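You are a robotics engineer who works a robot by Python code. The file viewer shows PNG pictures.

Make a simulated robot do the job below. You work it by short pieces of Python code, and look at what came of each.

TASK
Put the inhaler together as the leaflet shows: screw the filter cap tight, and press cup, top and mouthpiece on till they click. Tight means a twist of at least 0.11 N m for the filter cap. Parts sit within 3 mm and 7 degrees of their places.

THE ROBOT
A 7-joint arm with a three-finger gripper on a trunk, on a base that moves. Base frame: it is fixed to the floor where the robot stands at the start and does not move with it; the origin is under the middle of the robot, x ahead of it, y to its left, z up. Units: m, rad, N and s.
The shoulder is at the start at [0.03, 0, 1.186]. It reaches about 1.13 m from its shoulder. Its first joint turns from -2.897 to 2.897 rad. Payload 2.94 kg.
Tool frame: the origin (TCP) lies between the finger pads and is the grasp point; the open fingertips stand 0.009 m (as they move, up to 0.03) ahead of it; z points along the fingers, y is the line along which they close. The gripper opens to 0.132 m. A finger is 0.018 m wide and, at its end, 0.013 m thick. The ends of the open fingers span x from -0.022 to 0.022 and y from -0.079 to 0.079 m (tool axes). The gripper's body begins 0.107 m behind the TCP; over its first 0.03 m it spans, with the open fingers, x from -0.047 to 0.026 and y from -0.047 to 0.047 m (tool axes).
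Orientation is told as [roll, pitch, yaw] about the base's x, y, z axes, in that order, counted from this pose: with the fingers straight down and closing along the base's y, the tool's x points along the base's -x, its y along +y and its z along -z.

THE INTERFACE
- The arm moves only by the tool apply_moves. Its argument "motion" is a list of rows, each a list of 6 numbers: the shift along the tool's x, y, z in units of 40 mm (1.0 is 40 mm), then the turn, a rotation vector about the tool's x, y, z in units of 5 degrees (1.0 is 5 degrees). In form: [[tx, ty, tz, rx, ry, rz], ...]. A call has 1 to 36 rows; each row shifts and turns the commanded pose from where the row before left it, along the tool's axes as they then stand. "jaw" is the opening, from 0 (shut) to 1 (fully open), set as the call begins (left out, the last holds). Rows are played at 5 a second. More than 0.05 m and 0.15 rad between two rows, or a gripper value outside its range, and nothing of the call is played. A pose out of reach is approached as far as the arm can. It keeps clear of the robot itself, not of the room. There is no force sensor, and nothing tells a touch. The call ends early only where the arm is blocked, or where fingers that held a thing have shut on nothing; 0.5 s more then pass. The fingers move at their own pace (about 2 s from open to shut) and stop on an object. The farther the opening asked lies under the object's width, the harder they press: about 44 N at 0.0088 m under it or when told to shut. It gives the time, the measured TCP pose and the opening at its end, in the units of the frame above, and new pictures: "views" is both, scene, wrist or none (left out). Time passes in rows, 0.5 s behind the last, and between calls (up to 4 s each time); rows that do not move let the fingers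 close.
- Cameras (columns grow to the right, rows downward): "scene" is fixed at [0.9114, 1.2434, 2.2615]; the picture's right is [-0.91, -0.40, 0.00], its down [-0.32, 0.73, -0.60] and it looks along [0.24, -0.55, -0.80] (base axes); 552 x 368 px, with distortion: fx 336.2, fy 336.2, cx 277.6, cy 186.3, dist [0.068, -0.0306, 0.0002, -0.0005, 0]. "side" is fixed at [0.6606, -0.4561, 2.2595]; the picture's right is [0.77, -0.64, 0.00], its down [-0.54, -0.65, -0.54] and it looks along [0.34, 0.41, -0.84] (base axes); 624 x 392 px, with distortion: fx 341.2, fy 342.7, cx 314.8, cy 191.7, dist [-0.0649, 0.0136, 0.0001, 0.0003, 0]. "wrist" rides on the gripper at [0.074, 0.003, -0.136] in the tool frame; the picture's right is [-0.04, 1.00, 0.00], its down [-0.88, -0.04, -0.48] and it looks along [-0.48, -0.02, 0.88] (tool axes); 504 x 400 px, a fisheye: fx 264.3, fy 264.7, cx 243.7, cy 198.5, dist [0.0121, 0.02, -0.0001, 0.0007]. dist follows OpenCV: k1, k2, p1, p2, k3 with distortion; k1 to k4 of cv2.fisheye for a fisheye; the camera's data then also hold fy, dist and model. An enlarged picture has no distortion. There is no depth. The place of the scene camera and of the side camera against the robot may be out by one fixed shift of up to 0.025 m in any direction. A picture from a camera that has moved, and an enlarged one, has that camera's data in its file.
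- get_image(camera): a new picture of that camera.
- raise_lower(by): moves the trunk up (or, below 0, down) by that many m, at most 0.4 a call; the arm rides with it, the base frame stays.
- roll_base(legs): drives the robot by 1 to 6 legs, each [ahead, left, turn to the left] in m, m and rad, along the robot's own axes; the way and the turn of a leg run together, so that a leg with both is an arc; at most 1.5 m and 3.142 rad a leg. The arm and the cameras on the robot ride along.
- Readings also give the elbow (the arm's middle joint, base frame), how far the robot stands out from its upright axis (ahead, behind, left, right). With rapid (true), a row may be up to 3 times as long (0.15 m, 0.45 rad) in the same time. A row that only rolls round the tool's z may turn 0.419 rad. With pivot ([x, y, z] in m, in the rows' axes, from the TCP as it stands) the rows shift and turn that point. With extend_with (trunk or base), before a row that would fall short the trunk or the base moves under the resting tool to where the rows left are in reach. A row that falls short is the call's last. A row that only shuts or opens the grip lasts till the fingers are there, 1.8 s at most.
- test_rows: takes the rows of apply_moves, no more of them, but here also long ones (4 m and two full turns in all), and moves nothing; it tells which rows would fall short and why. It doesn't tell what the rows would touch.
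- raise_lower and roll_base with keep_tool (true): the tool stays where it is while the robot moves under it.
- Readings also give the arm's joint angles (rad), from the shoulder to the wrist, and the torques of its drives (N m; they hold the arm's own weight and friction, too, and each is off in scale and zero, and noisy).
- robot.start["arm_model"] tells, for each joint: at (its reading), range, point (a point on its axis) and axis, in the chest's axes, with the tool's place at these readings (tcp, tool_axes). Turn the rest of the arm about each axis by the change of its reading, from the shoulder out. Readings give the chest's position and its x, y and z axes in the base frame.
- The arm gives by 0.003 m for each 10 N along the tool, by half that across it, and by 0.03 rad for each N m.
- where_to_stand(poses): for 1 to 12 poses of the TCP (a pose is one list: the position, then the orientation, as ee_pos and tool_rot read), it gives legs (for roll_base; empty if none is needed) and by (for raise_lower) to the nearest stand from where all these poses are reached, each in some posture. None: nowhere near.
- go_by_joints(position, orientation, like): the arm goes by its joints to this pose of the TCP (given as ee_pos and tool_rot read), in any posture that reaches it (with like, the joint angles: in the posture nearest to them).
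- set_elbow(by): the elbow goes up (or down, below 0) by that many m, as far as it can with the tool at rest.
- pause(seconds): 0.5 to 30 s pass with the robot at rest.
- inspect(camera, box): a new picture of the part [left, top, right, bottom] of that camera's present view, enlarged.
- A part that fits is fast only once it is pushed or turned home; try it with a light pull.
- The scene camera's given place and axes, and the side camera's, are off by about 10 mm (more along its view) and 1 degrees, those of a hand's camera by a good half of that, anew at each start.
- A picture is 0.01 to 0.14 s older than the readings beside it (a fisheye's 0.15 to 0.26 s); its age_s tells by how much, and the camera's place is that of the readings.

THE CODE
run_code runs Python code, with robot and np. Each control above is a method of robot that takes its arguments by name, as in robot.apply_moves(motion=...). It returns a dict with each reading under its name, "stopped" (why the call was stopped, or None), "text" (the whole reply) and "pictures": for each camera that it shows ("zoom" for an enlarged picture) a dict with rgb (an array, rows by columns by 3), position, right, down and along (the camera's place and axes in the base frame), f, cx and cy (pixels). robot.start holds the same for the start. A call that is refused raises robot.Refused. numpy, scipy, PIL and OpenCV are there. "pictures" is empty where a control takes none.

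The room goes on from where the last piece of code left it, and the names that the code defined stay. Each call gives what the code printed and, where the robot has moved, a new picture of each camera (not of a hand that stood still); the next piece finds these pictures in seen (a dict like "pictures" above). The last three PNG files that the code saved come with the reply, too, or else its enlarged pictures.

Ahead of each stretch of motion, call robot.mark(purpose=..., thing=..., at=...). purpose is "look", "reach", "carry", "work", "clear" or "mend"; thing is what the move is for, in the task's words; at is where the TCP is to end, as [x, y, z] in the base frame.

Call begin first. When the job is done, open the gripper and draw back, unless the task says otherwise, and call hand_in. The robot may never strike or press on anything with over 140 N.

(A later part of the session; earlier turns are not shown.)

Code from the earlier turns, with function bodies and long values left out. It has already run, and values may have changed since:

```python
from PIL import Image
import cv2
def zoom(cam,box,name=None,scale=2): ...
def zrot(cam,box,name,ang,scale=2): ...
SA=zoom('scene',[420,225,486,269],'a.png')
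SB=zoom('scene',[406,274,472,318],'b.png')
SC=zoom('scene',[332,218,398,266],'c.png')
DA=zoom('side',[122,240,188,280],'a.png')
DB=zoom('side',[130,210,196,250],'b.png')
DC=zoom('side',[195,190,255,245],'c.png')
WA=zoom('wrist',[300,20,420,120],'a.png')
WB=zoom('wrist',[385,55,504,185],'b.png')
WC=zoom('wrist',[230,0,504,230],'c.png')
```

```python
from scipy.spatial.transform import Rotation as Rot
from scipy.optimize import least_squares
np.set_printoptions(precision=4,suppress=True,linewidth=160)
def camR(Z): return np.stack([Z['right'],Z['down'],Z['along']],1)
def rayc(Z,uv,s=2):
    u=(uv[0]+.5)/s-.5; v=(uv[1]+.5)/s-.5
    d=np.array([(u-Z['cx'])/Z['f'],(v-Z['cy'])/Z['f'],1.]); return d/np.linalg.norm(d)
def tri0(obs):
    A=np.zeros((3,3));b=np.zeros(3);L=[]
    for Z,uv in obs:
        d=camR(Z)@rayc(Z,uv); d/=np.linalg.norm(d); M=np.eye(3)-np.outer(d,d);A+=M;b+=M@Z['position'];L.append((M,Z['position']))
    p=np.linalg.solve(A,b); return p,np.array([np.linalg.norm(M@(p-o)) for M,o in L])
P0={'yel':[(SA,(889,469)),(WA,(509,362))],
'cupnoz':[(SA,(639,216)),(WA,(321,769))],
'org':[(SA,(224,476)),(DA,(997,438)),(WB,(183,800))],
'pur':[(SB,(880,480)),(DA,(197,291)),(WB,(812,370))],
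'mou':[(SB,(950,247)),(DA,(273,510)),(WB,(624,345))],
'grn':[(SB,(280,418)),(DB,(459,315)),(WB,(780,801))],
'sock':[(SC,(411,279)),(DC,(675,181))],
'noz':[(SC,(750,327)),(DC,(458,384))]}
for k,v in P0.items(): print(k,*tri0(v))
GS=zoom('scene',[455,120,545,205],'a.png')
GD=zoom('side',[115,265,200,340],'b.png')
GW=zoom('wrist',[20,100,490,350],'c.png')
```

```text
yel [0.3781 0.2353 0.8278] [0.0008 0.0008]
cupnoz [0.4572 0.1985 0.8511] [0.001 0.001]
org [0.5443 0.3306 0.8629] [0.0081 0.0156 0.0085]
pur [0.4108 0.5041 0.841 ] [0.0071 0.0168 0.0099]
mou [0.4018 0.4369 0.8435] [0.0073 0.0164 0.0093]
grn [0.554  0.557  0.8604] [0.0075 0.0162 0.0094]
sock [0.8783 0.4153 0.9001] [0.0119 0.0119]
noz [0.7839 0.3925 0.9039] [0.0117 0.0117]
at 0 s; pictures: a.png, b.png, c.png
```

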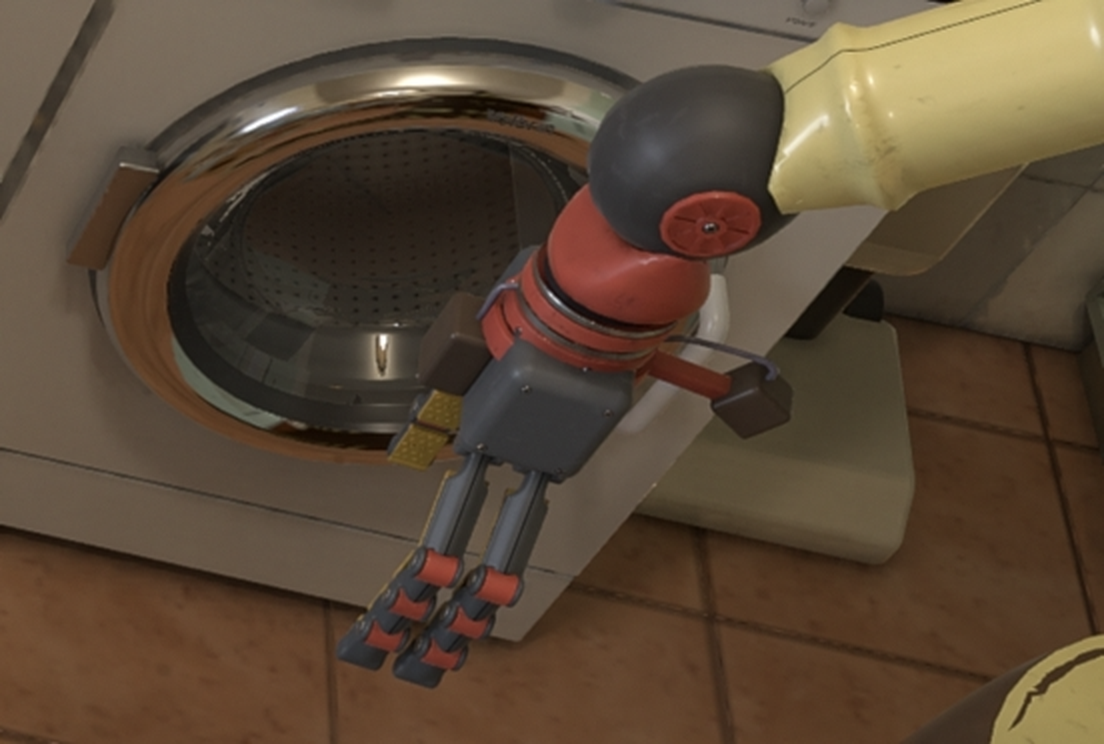

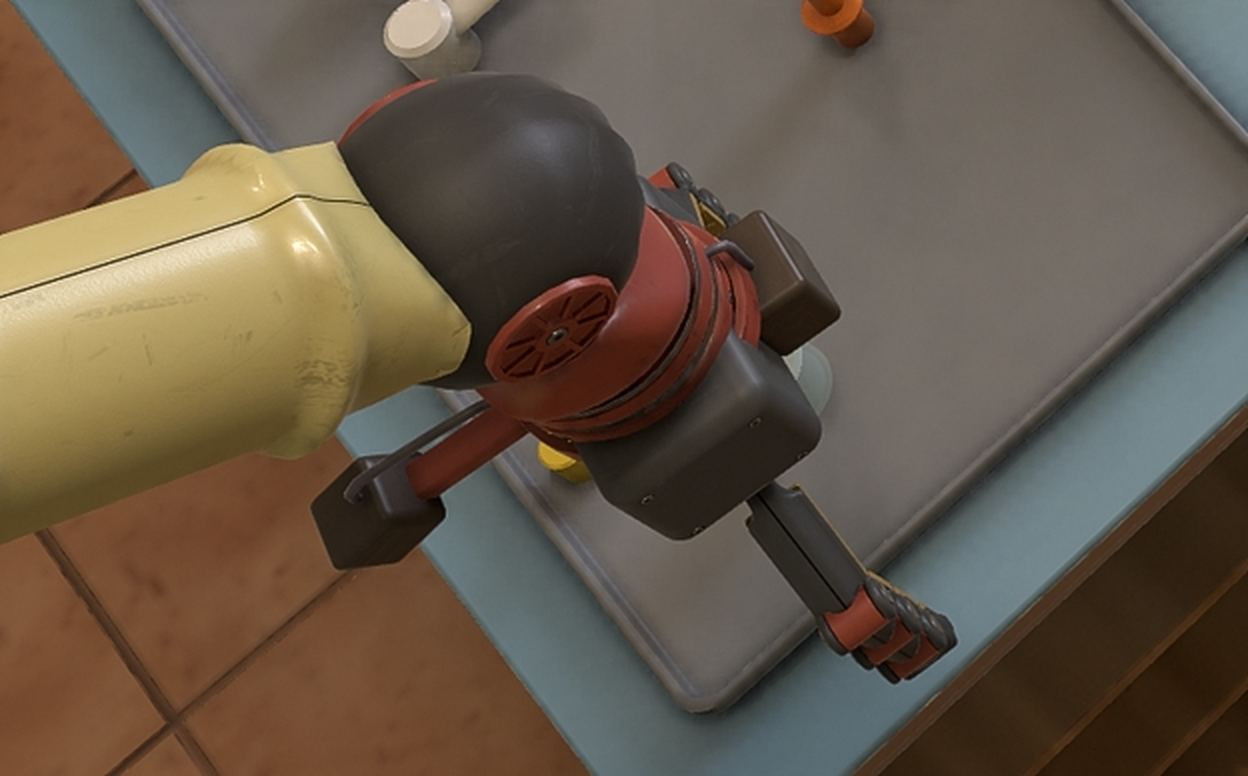

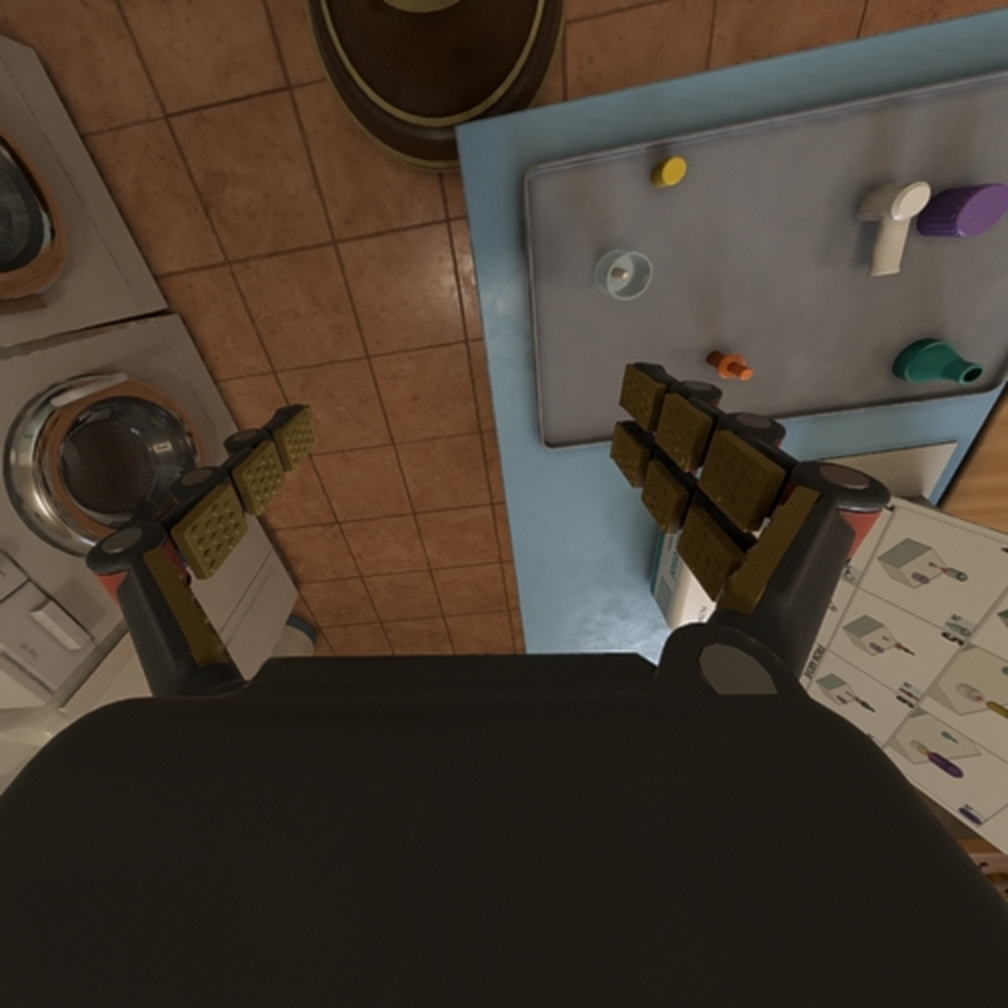

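```python
TS=zoom('scene',[220,165,505,365],'a.png')
TD=zoom('side',[85,115,355,365],'b.png')
poses=[[0.378,0.235,0.84,0,0,0],[0.457,0.198,0.86,0,0,0],[0.41,0.504,0.84,0,0,0],[0.554,0.557,0.84,0,0,0],[0.878,0.415,0.92,0,0,0],[0.878,0.415,1.0,0,0,0],[0.784,0.39,0.92,0,0,0],[0.784,0.39,1.1,0,0,0]]
print(robot.where_to_stand(poses=poses)['text'])
```

```text
legs: [[0.525, -0.225, 0.0], [0.0, 0.0, 0.524]]
by: 0.0
at 0 s; pictures: scene, wrist, side, a.png, b.png
```

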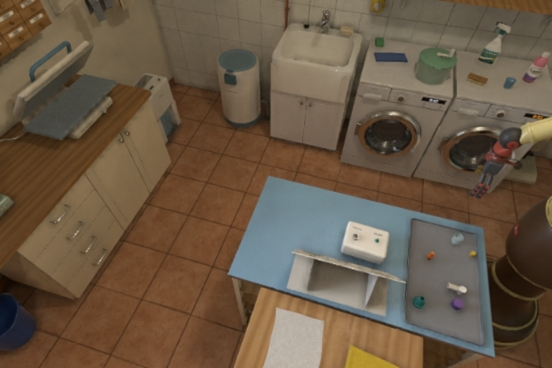

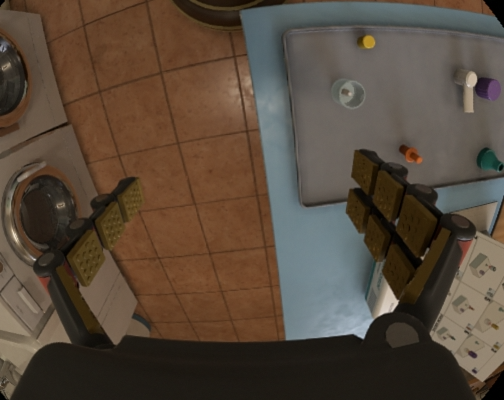

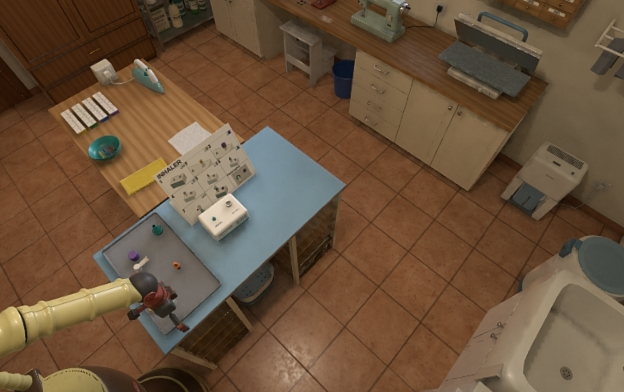

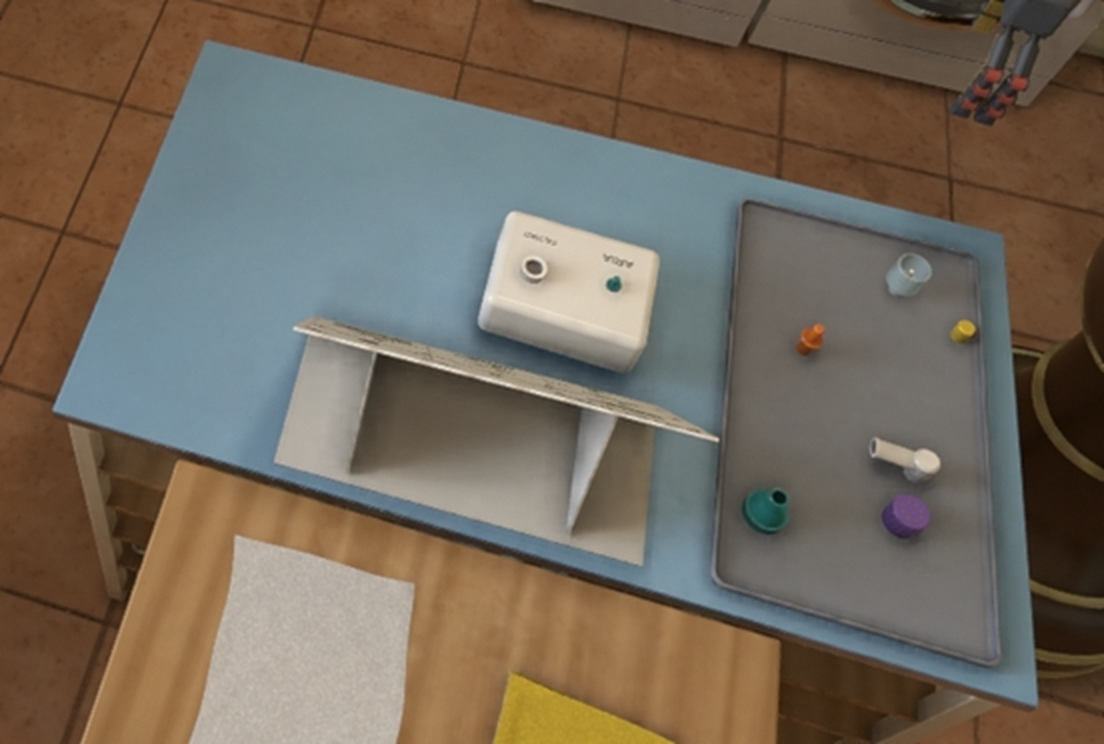

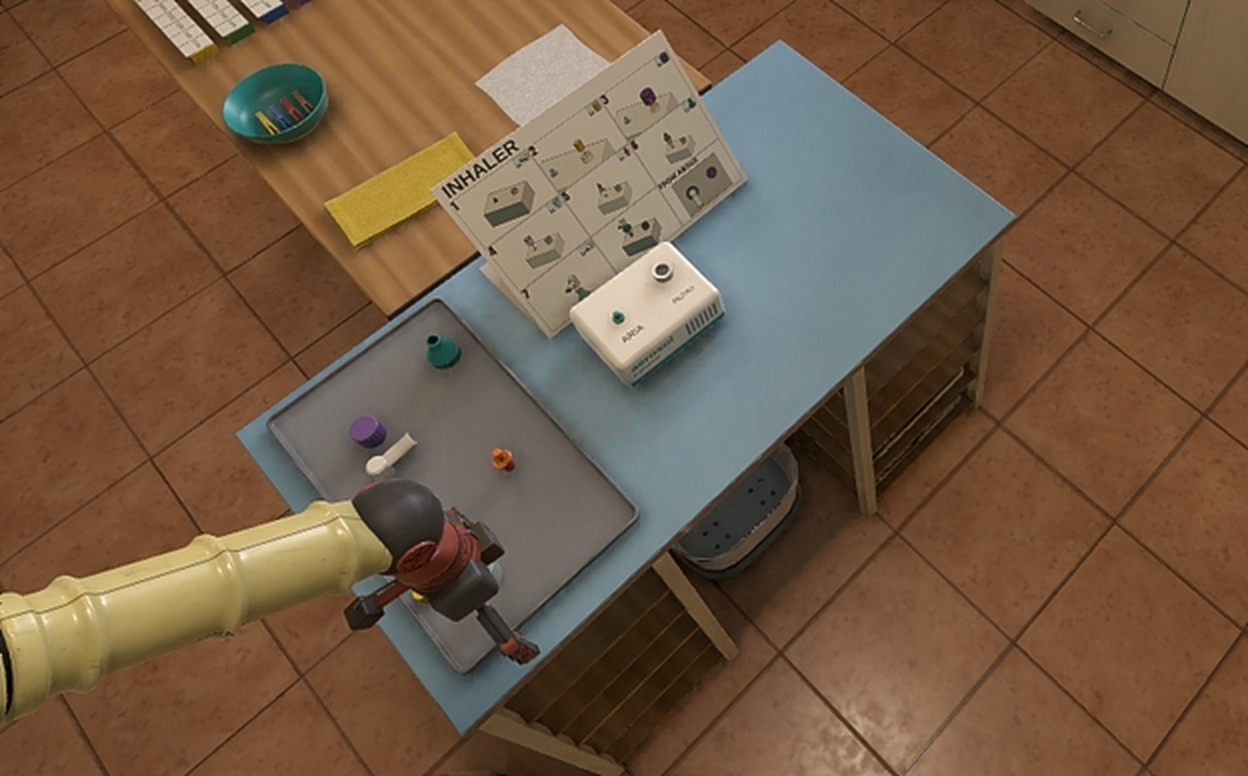

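```python
for Z in (SA,SB,SC,TS,GS): Z['cam']='scene'
for Z in (DA,DB,DC,TD,GD): Z['cam']='side'
for Z in (WA,WB,WC,GW): Z['cam']='wrist'
OBS={k:[(Z,uv,1.5) for Z,uv in v] for k,v in P0.items()}
OBS['tc1']=[(TS,(206,41),1.5),(TD,(1015,215),1.5)]
OBS['tc2']=[(TS,(53,410),1.5),(TD,(780,40),1.5)]
OBS['tc3']=[(TS,(1037,705),1.5),(TD,(236,434),1.5)]
OBS['tc4']=[(TS,(1003,235),1.5),(TD,(462,734),1.5),(WC,(69,564),1.5)]
OBS['lf1']=[(TS,(293,328),1.5),(TD,(660,31),1.5)]
OBS['lf2']=[(TS,(718,439),1.5),(TD,(431,189),1.5)]
OBS['tr1']=[(TS,(743,201),3),(TD,(638,516),3),(WC,(171,945),3)]
CAL={'scene':np.zeros(6),'side':np.zeros(6),'wrist':np.zeros(6)}
def orth(R):
    U,_,V=np.linalg.svd(R); return U@V
def pose(Z,cal=None):
    c=(cal or CAL)[Z['cam']]
    if 'R0' not in Z: Z['R0']=orth(camR(Z))
    R=Z['R0']
    return Z['position']+R@c[:3], R@Rot.from_rotvec(c[3:]).as_matrix()
def proj(Z,p,cal=None,s=2):
    o,R=pose(Z,cal); q=(np.asarray(p)-o)@R
    return np.stack([(q[...,0]/q[...,2]*Z['f']+Z['cx']+.5)*s-.5,(q[...,1]/q[...,2]*Z['f']+Z['cy']+.5)*s-.5],-1)
PTS={}
def BA(verbose=True):
    names=list(OBS)
    x0=np.concatenate([CAL['scene'],CAL['side'],CAL['wrist']]+[PTS.get(n,None) if n in PTS else tri0([(o[0],o[1]) for o in OBS[n]])[0] for n in names])
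    def f(x):
        cal={'scene':x[:6],'side':x[6:12],'wrist':x[12:18]}; P=dict(zip(names,x[18:].reshape(-1,3)))
        r=[x[0:3]/.016,x[3:6]/.012,x[6:9]/.016,x[9:12]/.012,x[12:15]/.004,x[15:18]/.007]
        for n in names:
            for Z,uv,sg in OBS[n]: r.append((proj(Z,P[n],cal)-uv)/sg)
        zs=np.array([P[n][2] for n in ('tc1','tc2','tc3','tc4')]); r.append((zs-zs.mean())/.0005)
        return np.concatenate(r)
    S=least_squares(f,x0,x_scale=0.01); x=S.x
    CAL.update({'scene':x[:6],'side':x[6:12],'wrist':x[12:18]}); PTS.update(dict(zip(names,x[18:].reshape(-1,3))))
    sd=np.sqrt(np.diag(np.linalg.inv(S.jac.T@S.jac)))
    if verbose:
        print(CAL,S.cost)
        for i,n in enumerate(names): print(n,PTS[n],sd[18+3*i:21+3*i],[np.round(proj(Z,PTS[n])-uv,1).tolist() for Z,uv,sg in OBS[n]])
BA()
```

```text
{'scene': array([-0.0106,  0.0066,  0.0103,  0.0028,  0.0077, -0.006 ]), 'side': array([ 0.0103,  0.0061, -0.0003,  0.01  ,  0.0073, -0.0009]), 'wrist': array([ 0.0004, -0.0004, -0.0013, -0.0001, -0.0045, -0.0059])} 5.058221315215491
yel [0.3776 0.2317 0.8297] [0.0043 0.0044 0.0061] [[-0.1, -0.0], [0.0, -0.1]]
cupnoz [0.4565 0.1955 0.8527] [0.0042 0.0042 0.0059] [[-0.1, -0.1], [0.0, -0.1]]
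org [0.5517 0.3285 0.8598] [0.0044 0.0047 0.0058] [[0.2, 0.4], [0.3, 0.6], [0.5, 0.9]]
pur [0.4179 0.5007 0.839 ] [0.0047 0.0054 0.0061] [[-0.3, -0.4], [0.1, -0.9], [-0.4, -1.5]]
mou [0.409  0.4334 0.8419] [0.0046 0.0051 0.006 ] [[0.4, 0.2], [0.2, 0.2], [0.1, 0.5]]
grn [0.5613 0.555  0.8574] [0.0048 0.0057 0.006 ] [[-0.1, -0.0], [-0.7, 0.0], [-0.4, 0.6]]
sock [0.8898 0.4116 0.8996] [0.0056 0.0054 0.0057] [[-0.2, -0.1], [-0.2, 0.1]]
noz [0.7955 0.3888 0.9033] [0.0052 0.0052 0.0057] [[0.2, 0.1], [0.3, -0.1]]
tc1 [1.4317 0.1827 0.8003] [0.0093 0.0071 0.0066] [[0.1, 0.1], [0.2, -0.1]]
tc2 [1.3602 0.7739 0.8003] [0.0094 0.0086 0.0066] [[-0.1, 0.1], [0.1, 0.4]]
tc3 [0.262  0.6388 0.8004] [0.0056 0.0064 0.0066] [[-0.0, 0.4], [0.6, 0.6]]
tc4 [0.3342 0.0472 0.8003] [0.0045 0.0045 0.0066] [[0.4, -0.9], [-0.5, -0.5], [0.1, 0.1]]
lf1 [1.0987 0.6844 1.0678] [0.0073 0.0073 0.0058] [[0.3, 0.2], [0.5, -0.3]]
lf2 [0.6809 0.6264 1.0704] [0.0053 0.0062 0.0054] [[-0.7, -0.3], [-1.0, 0.4]]
tr1 [0.659  0.1422 0.8071] [0.0051 0.005  0.0075] [[0.9, 0.3], [1.2, -0.0], [0.4, 0.0]]
at 0 s; pictures: none, as the robot has not moved
```

```python
def ray(Z,uv,s=2):
    o,R=pose(Z); return o,R@rayc(Z,uv,s)
def onz(Z,uv,z,s=2):
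    o,d=ray(Z,uv,s); return o+d*(z-o[2])/d[2]
_zoom=zoom
def zoom(cam,box,name=None,scale=2):
    Z=_zoom(cam,[int(round(b)) for b in box],name,scale); Z['cam']=cam; return Z
print('legs',onz(TD,(735,655),0),onz(TD,(872,513),0),'basket',onz(TD,(770,545),0.0),onz(TD,(770,535),0.1))
print('washer',onz(TS,(740,45),0),onz(TS,(1027,106),0),onz(TS,(540,2),0))
FS=zoom('scene',[330,100,552,300],'a.png')
FD=zoom('side',[130,220,560,392],'b.png')
from PIL import ImageDraw
th=np.radians(100); ch=np.array([0.48,-0.25]); Lc=np.linalg.norm(ch); Rr=Lc/2/np.sin(th/2); a0=np.arctan2(ch[1],ch[0])-th/2
leg=[Rr*th*np.cos(a0),Rr*th*np.sin(a0),th]; print(leg)
for Z,n in ((FS,'a.png'),(FD,'b.png')):
    im=Image.open(n); d=ImageDraw.Draw(im)
    for t in np.linspace(0,1,5):
        c=Rr*np.array([np.sin(a0+th*t)-np.sin(a0),-np.cos(a0+th*t)+np.cos(a0)])
        a=np.linspace(0,2*np.pi,60); P=np.stack([c[0]+.283*np.cos(a),c[1]+.283*np.sin(a),0*a],1)
        d.line([tuple(p) for p in proj(Z,P)],fill=(0,255,0))
    im.save(n)
```

```text
legs [0.6533 0.1019 0.    ] [1.0576 0.1533 0.    ] basket [0.8414 0.2414 0.    ] [0.8458 0.2272 0.1   ]
washer [ 0.5976 -0.8969  0.    ] [-0.015  -0.9838  0.    ] [ 1.0507 -0.8343  0.    ]
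[np.float64(0.13331507509223522), np.float64(-0.601942161932559), np.float64(1.7453292519943295)]
at 0 s; pictures: a.png, b.png
```

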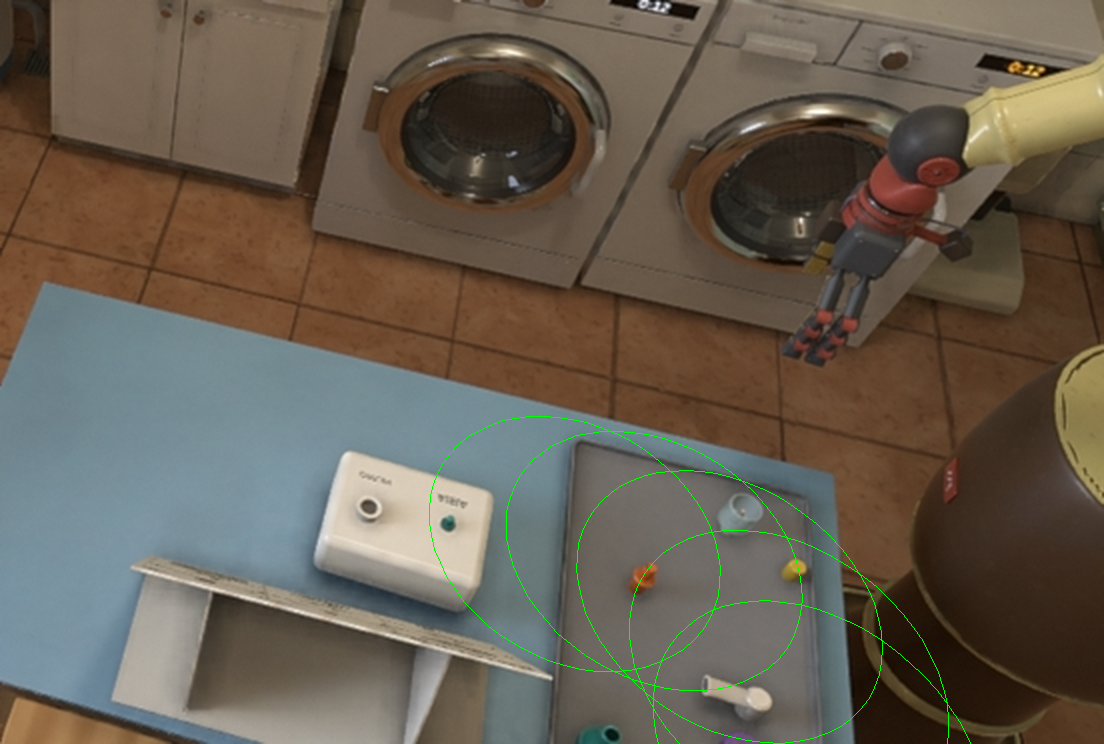

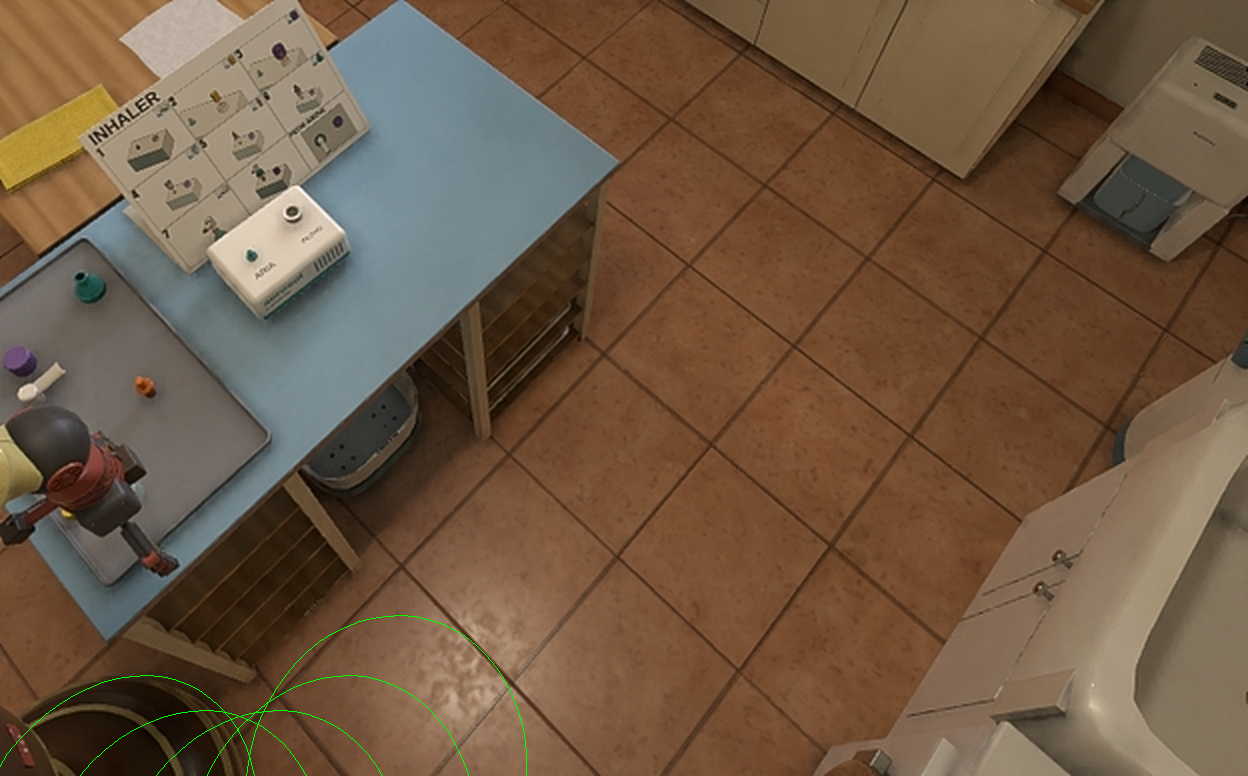

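```python
robot.mark(purpose='reach',thing='filter',at=[0.347,0.229,1.077])
r=robot.roll_base(legs=[[float(x) for x in leg]]); print(r['text']); last=r
```

```text
time_s: 4.4
ee_pos: [0.3499, 0.2262, 1.0769]
tool_rot: [-0.002, 0.002, 1.729]
finger_gap: 0.1318
joint angles: [-0.103, 0.003, 0.422, 1.885, -0.002, 0.827, 0.105]
joint torques: [1.96, -9.93, -25.02, -6.82, 0.69, 0.19, -0.11]
elbow: [0.435, -0.0978, 1.5948]
trunk travel left (down, up): [-0.249, 0.291]
robot x, y, heading: [0.4742, -0.2542, 1.73]
stands out: [0.551, 0.276, 0.281, 0.27]
chest position: [0.4758, -0.252, 1.1845]
chest axes: [[-0.1577, 0.9875, -0.0034], [-0.9875, -0.1577, -0.0001], [-0.0007, 0.0033, 1.0]]
cut short: leg 1
at 4 s; pictures: scene, wrist, side
```

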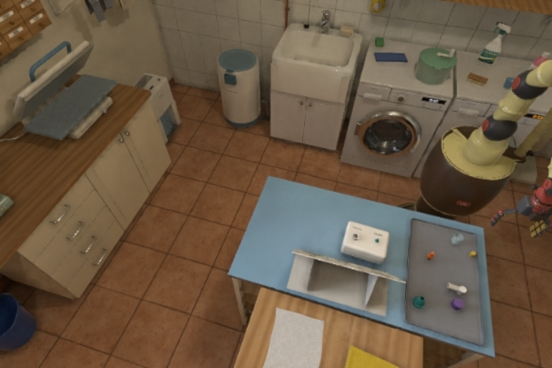

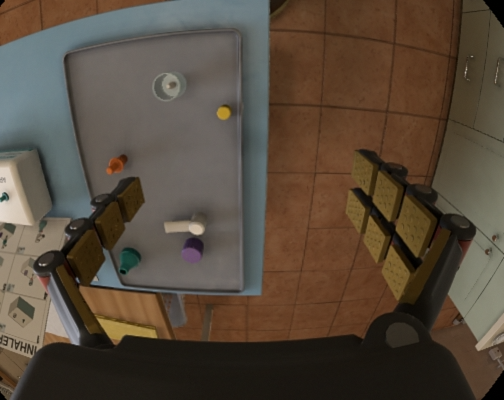

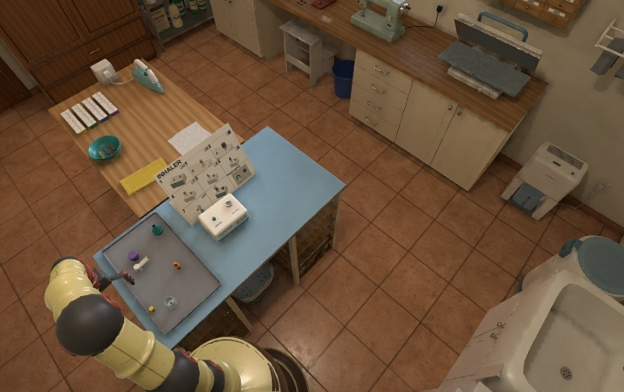

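```python
print(last['stopped'])
FULL={k:dict(v,cam=k) for k,v in seen.items()}
def refresh(cam='wrist'):
    FULL[cam]=dict(robot.get_image(camera=cam)['pictures'][cam],cam=cam)
def projfull(cam,p):
    Z=FULL[cam]; o,R=pose(Z); q=((np.asarray(p,float)-o)@R).reshape(-1,1,3)
    K=np.array([[Z['f'],0,Z['cx']],[0,Z['fy'],Z['cy']],[0,0,1.]])
    if cam=='wrist': uv=cv2.fisheye.projectPoints(q,np.zeros(3),np.zeros(3),K,np.array(Z['dist']))[0]
    else: uv=cv2.projectPoints(q,np.zeros(3),np.zeros(3),K,np.array(Z['dist']))[0]
    return uv.reshape(-1,2).squeeze()
def zat(cam,p,size,name=None):
    Z=FULL[cam]; uv=projfull(cam,p); H,W=Z['rgb'].shape[:2]
    h=size/2/np.linalg.norm(np.asarray(p)-Z['position'])*Z['f']; h=max(h,10)
    u=np.clip(uv[0],h,W-h); v=np.clip(uv[1],h,H-h)
    return zoom(cam,[u-h,v-h,u+h,v+h],name)
W2a=zat('wrist',(PTS['yel']+PTS['cupnoz'])/2,.15,'a.png')
W2b=zat('wrist',[.49,.44,.84],.27,'b.png')
D2a=zat('side',(PTS['yel']+PTS['cupnoz'])/2,.14,'c.png')
```

```text
None
at 4 s; pictures: a.png, b.png, c.png
```

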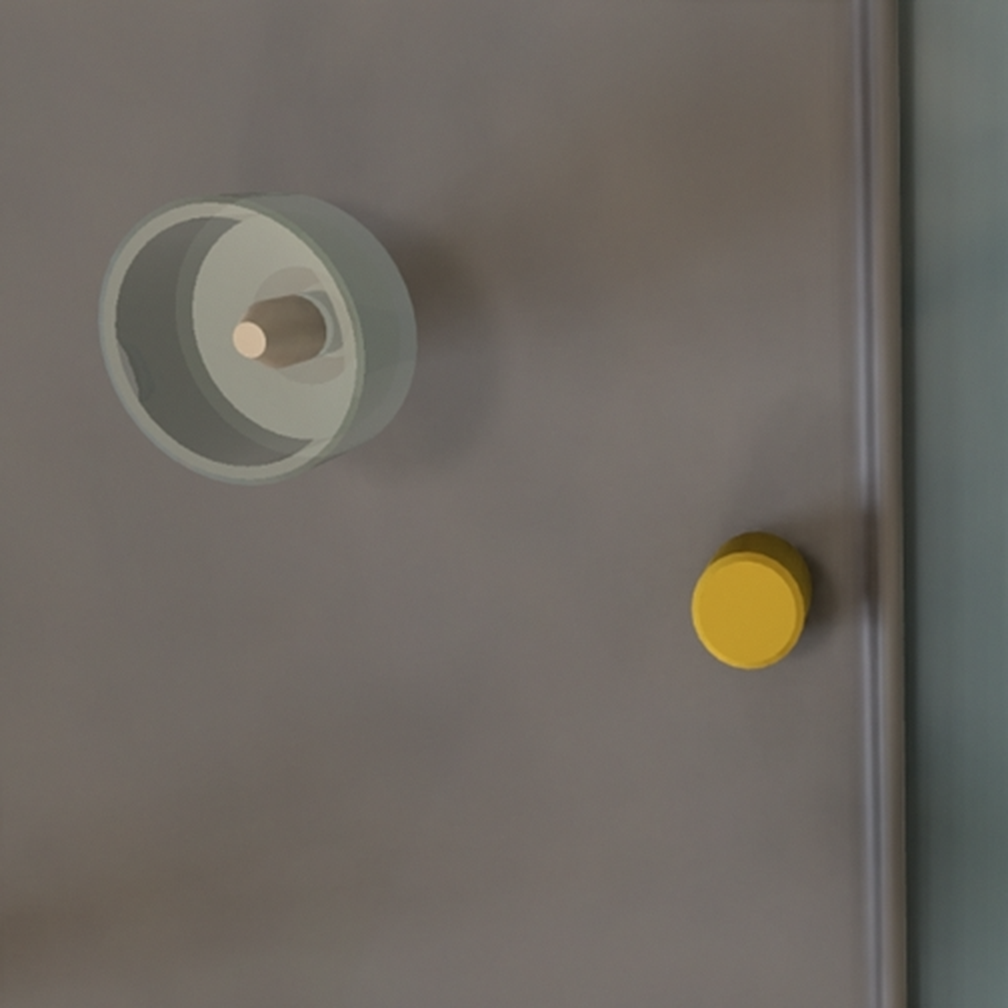

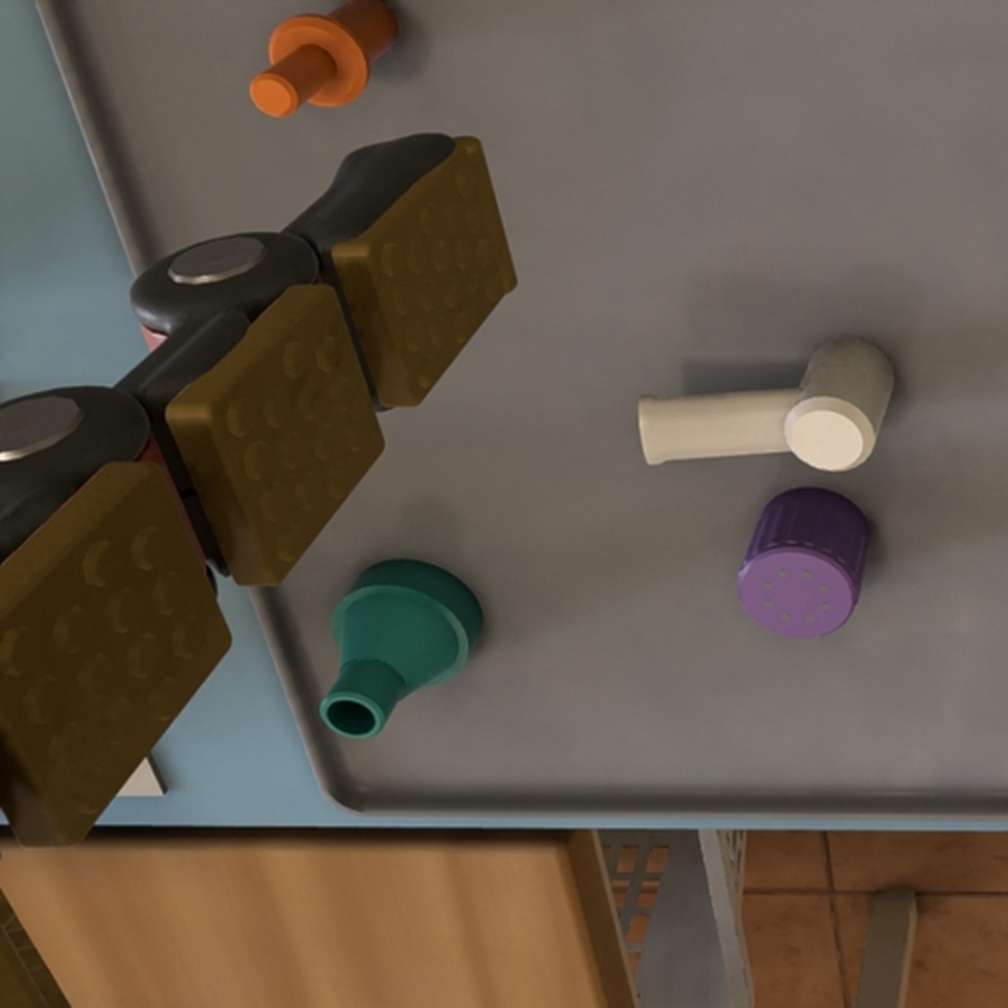

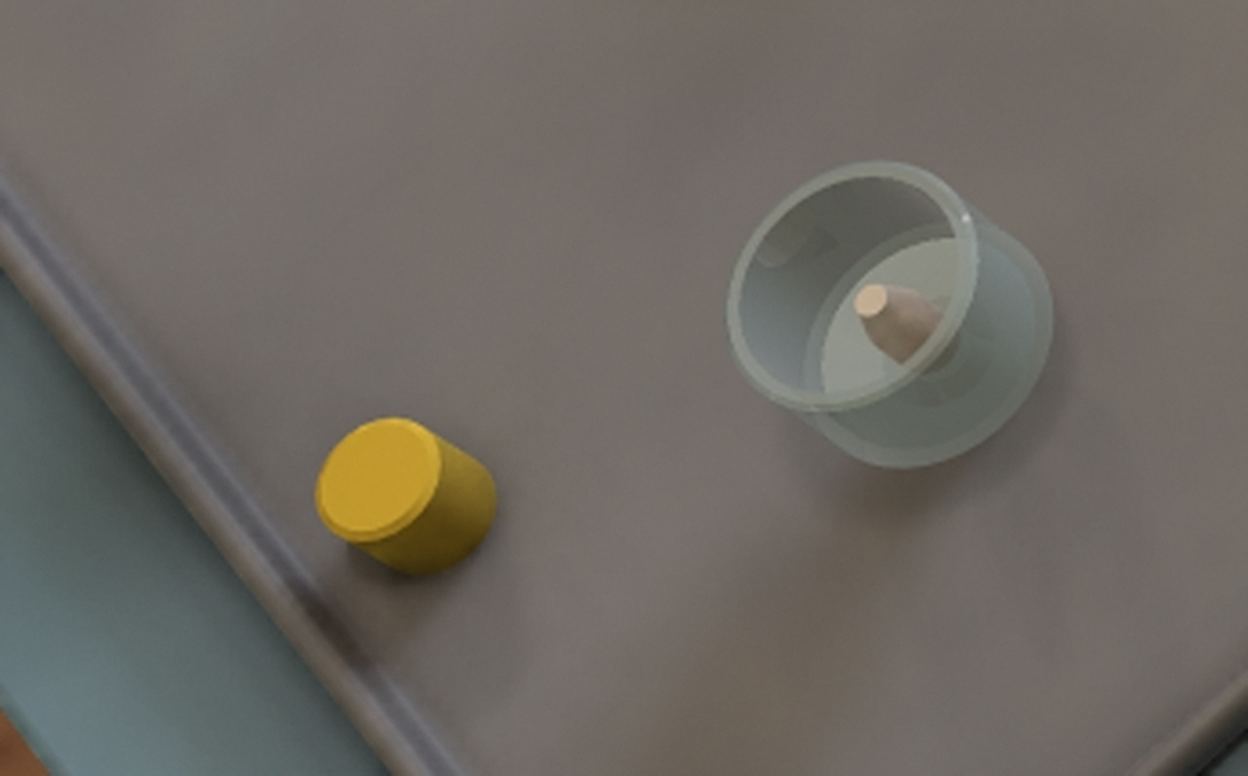

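```python
OBS['yel']+=[(W2a,(748,611),2),(D2a,(377,477),1.5)]
OBS['cupnoz']+=[(W2a,(249,340),2),(D2a,(871,300),1.5)]
OBS['org']+=[(W2b,(272,96),2)]
OBS['mou']+=[(W2b,(830,439),2)]
OBS['pur']+=[(W2b,(796.5,596),2)]
OBS['grn']+=[(W2b,(352,716),2)]
W2c=zoom('wrist',[0,140,70,230],'a.png')
BA()
print(proj(W2c,PTS['noz']))
```

```text
{'scene': array([-0.0159,  0.0112,  0.0175,  0.0074,  0.0087, -0.0081]), 'side': array([ 0.0121, -0.0014,  0.0049,  0.0074,  0.0092, -0.0051]), 'wrist': array([-0.001 ,  0.0032,  0.    , -0.0094, -0.0089, -0.0069])} 12.53194356951658
yel [0.3852 0.228  0.8301] [0.0008 0.0013 0.0056] [[0.2, -0.4], [0.2, 0.6], [1.0, 0.9], [0.3, 0.3]]
cupnoz [0.4638 0.1921 0.8531] [0.0011 0.0012 0.0055] [[0.4, -0.0], [-0.6, 0.9], [1.8, -0.6], [-0.2, -1.0]]
org [0.559  0.3253 0.8601] [0.0021 0.0023 0.0054] [[-0.2, 0.3], [0.0, 0.9], [0.6, 0.9], [-0.1, 0.3]]
pur [0.4253 0.4966 0.8381] [0.0022 0.0034 0.0055] [[-0.8, -0.4], [0.4, -0.5], [0.2, -2.3], [-1.0, -0.5]]
mou [0.4164 0.4296 0.8412] [0.0018 0.0029 0.0055] [[0.1, 0.6], [-0.1, 1.2], [0.4, -0.1], [-3.2, -0.1]]
grn [0.5682 0.5512 0.8568] [0.0029 0.004  0.0054] [[0.1, -0.1], [-0.6, -0.7], [-0.9, -0.9], [-1.0, 0.2]]
sock [0.8959 0.4091 0.8999] [0.0046 0.0039 0.0052] [[-0.1, -0.1], [-0.1, 0.1]]
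noz [0.8019 0.3862 0.9036] [0.0039 0.0034 0.0052] [[0.3, 0.1], [0.3, -0.1]]
tc1 [1.4369 0.1812 0.8009] [0.0089 0.0059 0.006 ] [[-0.3, 0.6], [0.3, 0.6]]
tc2 [1.3637 0.7707 0.8009] [0.009  0.0077 0.006 ] [[-0.1, 0.0], [-0.0, 0.2]]
tc3 [0.2702 0.6341 0.8009] [0.0032 0.0047 0.006 ] [[0.3, -0.1], [0.2, -0.3]]
tc4 [0.342  0.0439 0.8008] [0.0009 0.001  0.006 ] [[0.3, -0.5], [-0.9, 0.3], [0.2, 0.5]]
lf1 [1.1036 0.6824 1.0666] [0.0068 0.0064 0.0052] [[0.4, 0.3], [0.7, -0.4]]
lf2 [0.6872 0.6237 1.0687] [0.004  0.0049 0.005 ] [[-0.5, -0.2], [-0.7, 0.3]]
tr1 [0.6666 0.139  0.8087] [0.0035 0.0029 0.0071] [[0.7, -0.1], [1.4, 0.2], [0.9, -0.2]]
[ 34.2583 666.0607]
at 4 s; pictures: a.png
```

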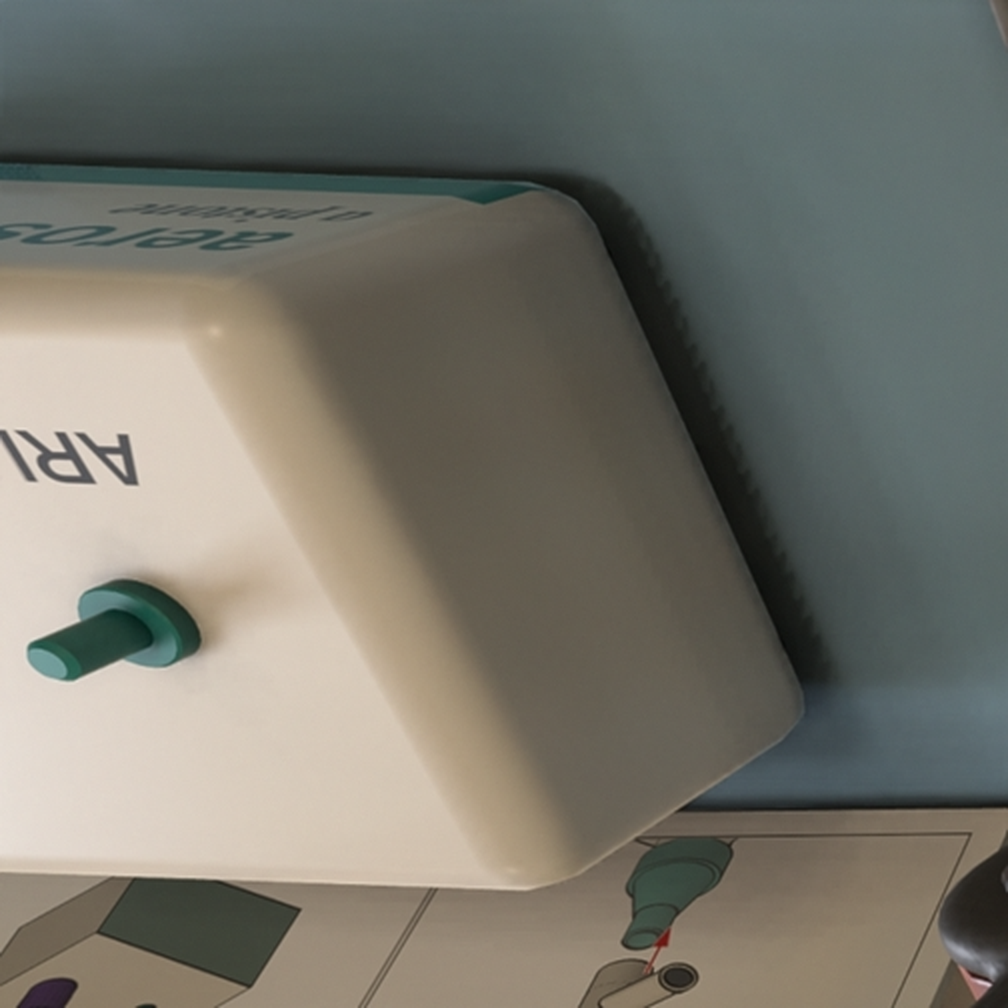

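```python
OBS['noz']+=[(W2c,(46,662),3)]
F1=zoom('wrist',[55,165,160,290],'a.png')
F2=zoom('wrist',[335,140,450,300],'b.png')
R0=np.diag([-1.,1,-1])
def toolR(rpy): return Rot.from_euler('xyz',rpy).as_matrix()@R0
def TP(r): return np.array(r['ee_pos']),toolR(r['tool_rot'])
p,R=TP(last); print(R.T@(F1['position']-p)); print(R.T@camR(F1))
p,R=TP(robot.start); print(R.T@(WA['position']-p)); print(R.T@camR(WA))
print(repr(last['ee_pos']),repr(last['tool_rot']),F1['position'].tolist(),F1['along'].tolist())
print(robot.get_image(camera='wrist').keys())
```

```text
[ 0.0761  0.0018 -0.1344]
[[-0.0427 -0.8783 -0.4763]
 [ 0.9991 -0.0376 -0.0205]
 [-0.0001 -0.4767  0.879 ]]
[ 0.0728  0.0029 -0.135 ]
[[-0.0432 -0.8783 -0.476 ]
 [ 0.9991 -0.0374 -0.0215]
 [ 0.001  -0.4765  0.8791]]
[0.3499, 0.2262, 1.0769] [-0.002, 0.002, 1.729] [0.3598, 0.151, 1.2114] [-0.0528, 0.4721, -0.8799]
dict_keys(['stopped', 'text', 'taken', 'pictures'])
at 4 s; pictures: a.png, b.png
```

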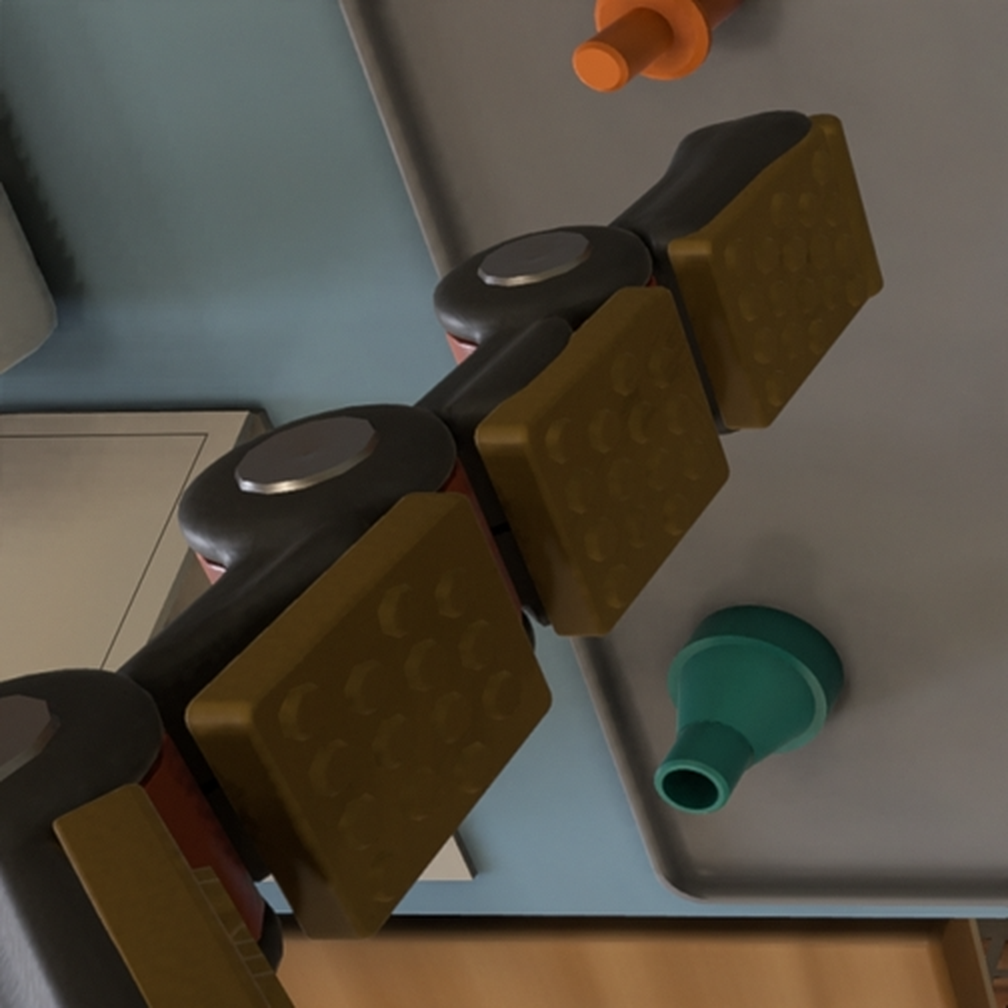

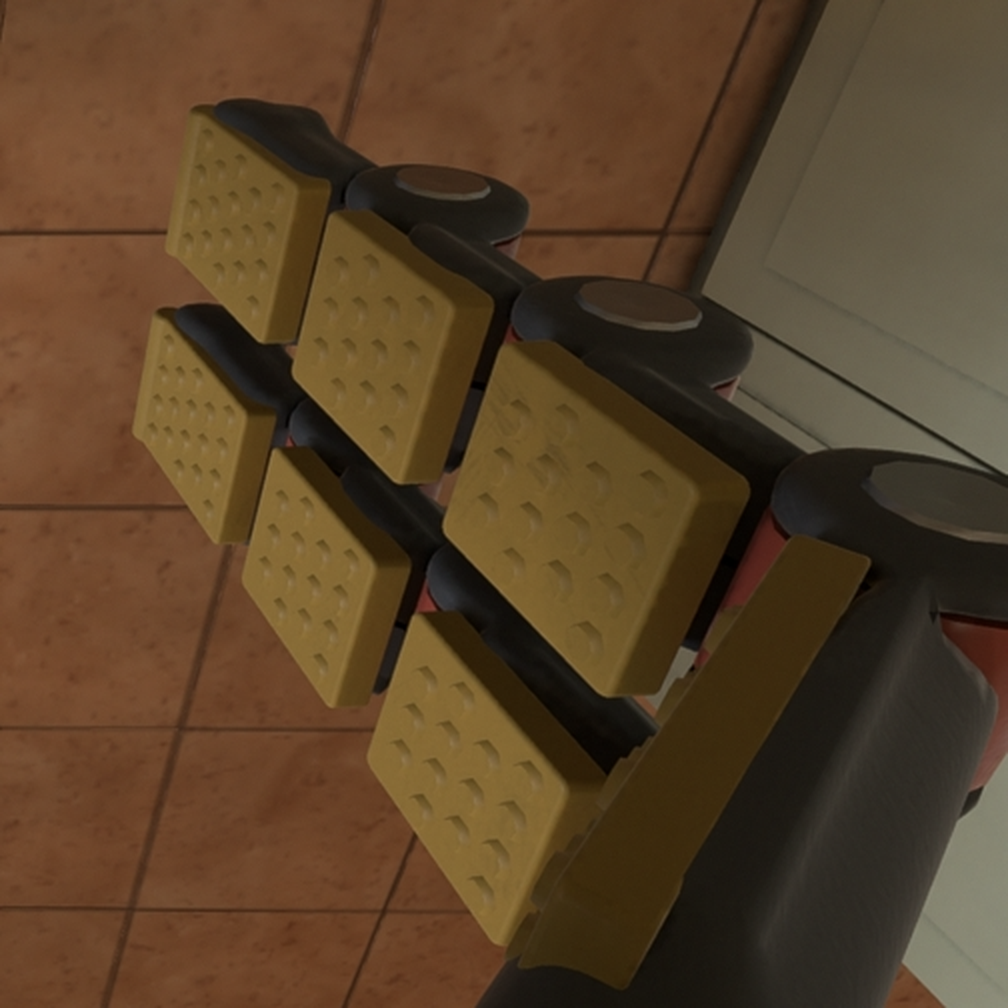

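```python
print(W2a['position'],W2c['position'],F1['position'],FULL['wrist']['position'],FULL['wrist']['along'])
TC=np.array([0.074,0.003,-0.136]); RC=orth(np.array([[-0.043,-0.8783,-0.4761],[0.9991,-0.0375,-0.021],[0.0005,-0.4766,0.879]]))
def rayT(Z,uv,c=None):
    c=CAL['wrist'] if c is None else c
    return TC+RC@c[:3], RC@Rot.from_rotvec(c[3:]).as_matrix()@rayc(Z,uv)
def onT(Z,uv,ax,val,c=None):
    o,d=rayT(Z,uv,c); return o+d*(val-o[ax])/d[ax]
c1=[(838,113),(885,290),(768,428),(712,241),(668,286),(731,472),(604,637),(528,428),(465,492),(553,702),(372,938),(247,704)]
c2=[(192,106),(165,250),(267,345),(302,178),(155,309),(132,434),(219,545),(247,411),(332,210),(291,374),(403,486),(455,295),(273,448),(241,579),(330,709),(375,559)]
for c in (np.zeros(6),CAL['wrist']):
    print(np.array([onT(F1,uv,1,-.0659,c) for uv in c1])*1000)
    print(np.array([onT(F2,uv,1,.0659,c) for uv in c2])*1000)
```

```text
[0.3598 0.151  1.2114] [0.3598 0.151  1.2114] [0.3598 0.151  1.2114] [0.3598 0.151  1.2114] [-0.0528  0.4721 -0.8799]
[[ 13.4315 -65.9      9.9203]
 [ -5.3147 -65.9     10.0217]
 [ -3.2964 -65.9    -16.8827]
 [ 14.0482 -65.9    -16.5301]
 [ 14.2035 -65.9    -24.0194]
 [ -2.7999 -65.9    -23.8344]
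 [ -2.1904 -65.9    -44.1267]
 [ 14.6741 -65.9    -43.5616]
 [ 14.8414 -65.9    -50.7293]
 [ -1.92   -65.9    -50.7937]
 [ -1.3938 -65.9    -69.9921]
 [ 15.7017 -65.9    -69.9804]]
[[ 27.5881  65.9      4.1275]
 [  9.8451  65.9      4.5423]
 [ 11.0963  65.9    -22.025 ]
 [ 28.6352  65.9    -21.5645]
 [  2.0744  65.9      4.4382]
 [-15.9876  65.9      4.7199]
 [-14.1002  65.9    -21.4588]
 [  2.8215  65.9    -21.0654]
 [ 27.8554  65.9    -27.6605]
 [ 10.7468  65.9    -27.3734]
 [ 11.1711  65.9    -47.2344]
 [ 28.4611  65.9    -46.6469]
 [  2.2427  65.9    -27.316 ]
 [-14.2924  65.9    -27.1799]
 [-14.2962  65.9    -46.4525]
 [  3.0753  65.9    -46.496 ]]
[[ 11.5865 -65.9      1.6498]
 [ -6.4938 -65.9      1.653 ]
 [ -4.6493 -65.9    -23.7417]
 [ 12.1524 -65.9    -23.3104]
 [ 12.2948 -65.9    -30.4171]
 [ -4.1943 -65.9    -30.3395]
 [ -3.6778 -65.9    -49.6894]
 [ 12.7315 -65.9    -49.0426]
 [ 12.8873 -65.9    -55.904 ]
 [ -3.4391 -65.9    -56.0744]
 [ -2.9952 -65.9    -74.5408]
 [ 13.7087 -65.9    -74.41  ]]
[[ 21.6778  65.9      8.8894]
 [  3.2082  65.9      9.0913]
 [  5.0846  65.9    -19.1627]
 [ 23.237   65.9    -18.4516]
 [ -4.8687  65.9      8.8742]
 [-23.6411  65.9      8.9294]
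 [-20.987   65.9    -18.8837]
 [ -3.4992  65.9    -18.2519]
 [ 22.5407  65.9    -24.9136]
 [  4.8385  65.9    -24.8246]
 [  5.7023  65.9    -45.7303]
 [ 23.5112  65.9    -44.9083]
 [ -3.9528  65.9    -24.8706]
 [-21.0346  65.9    -24.934 ]
 [-20.5323  65.9    -45.2128]
 [ -2.6521  65.9    -45.0519]]
at 4 s; pictures: none, as the robot has not moved
```

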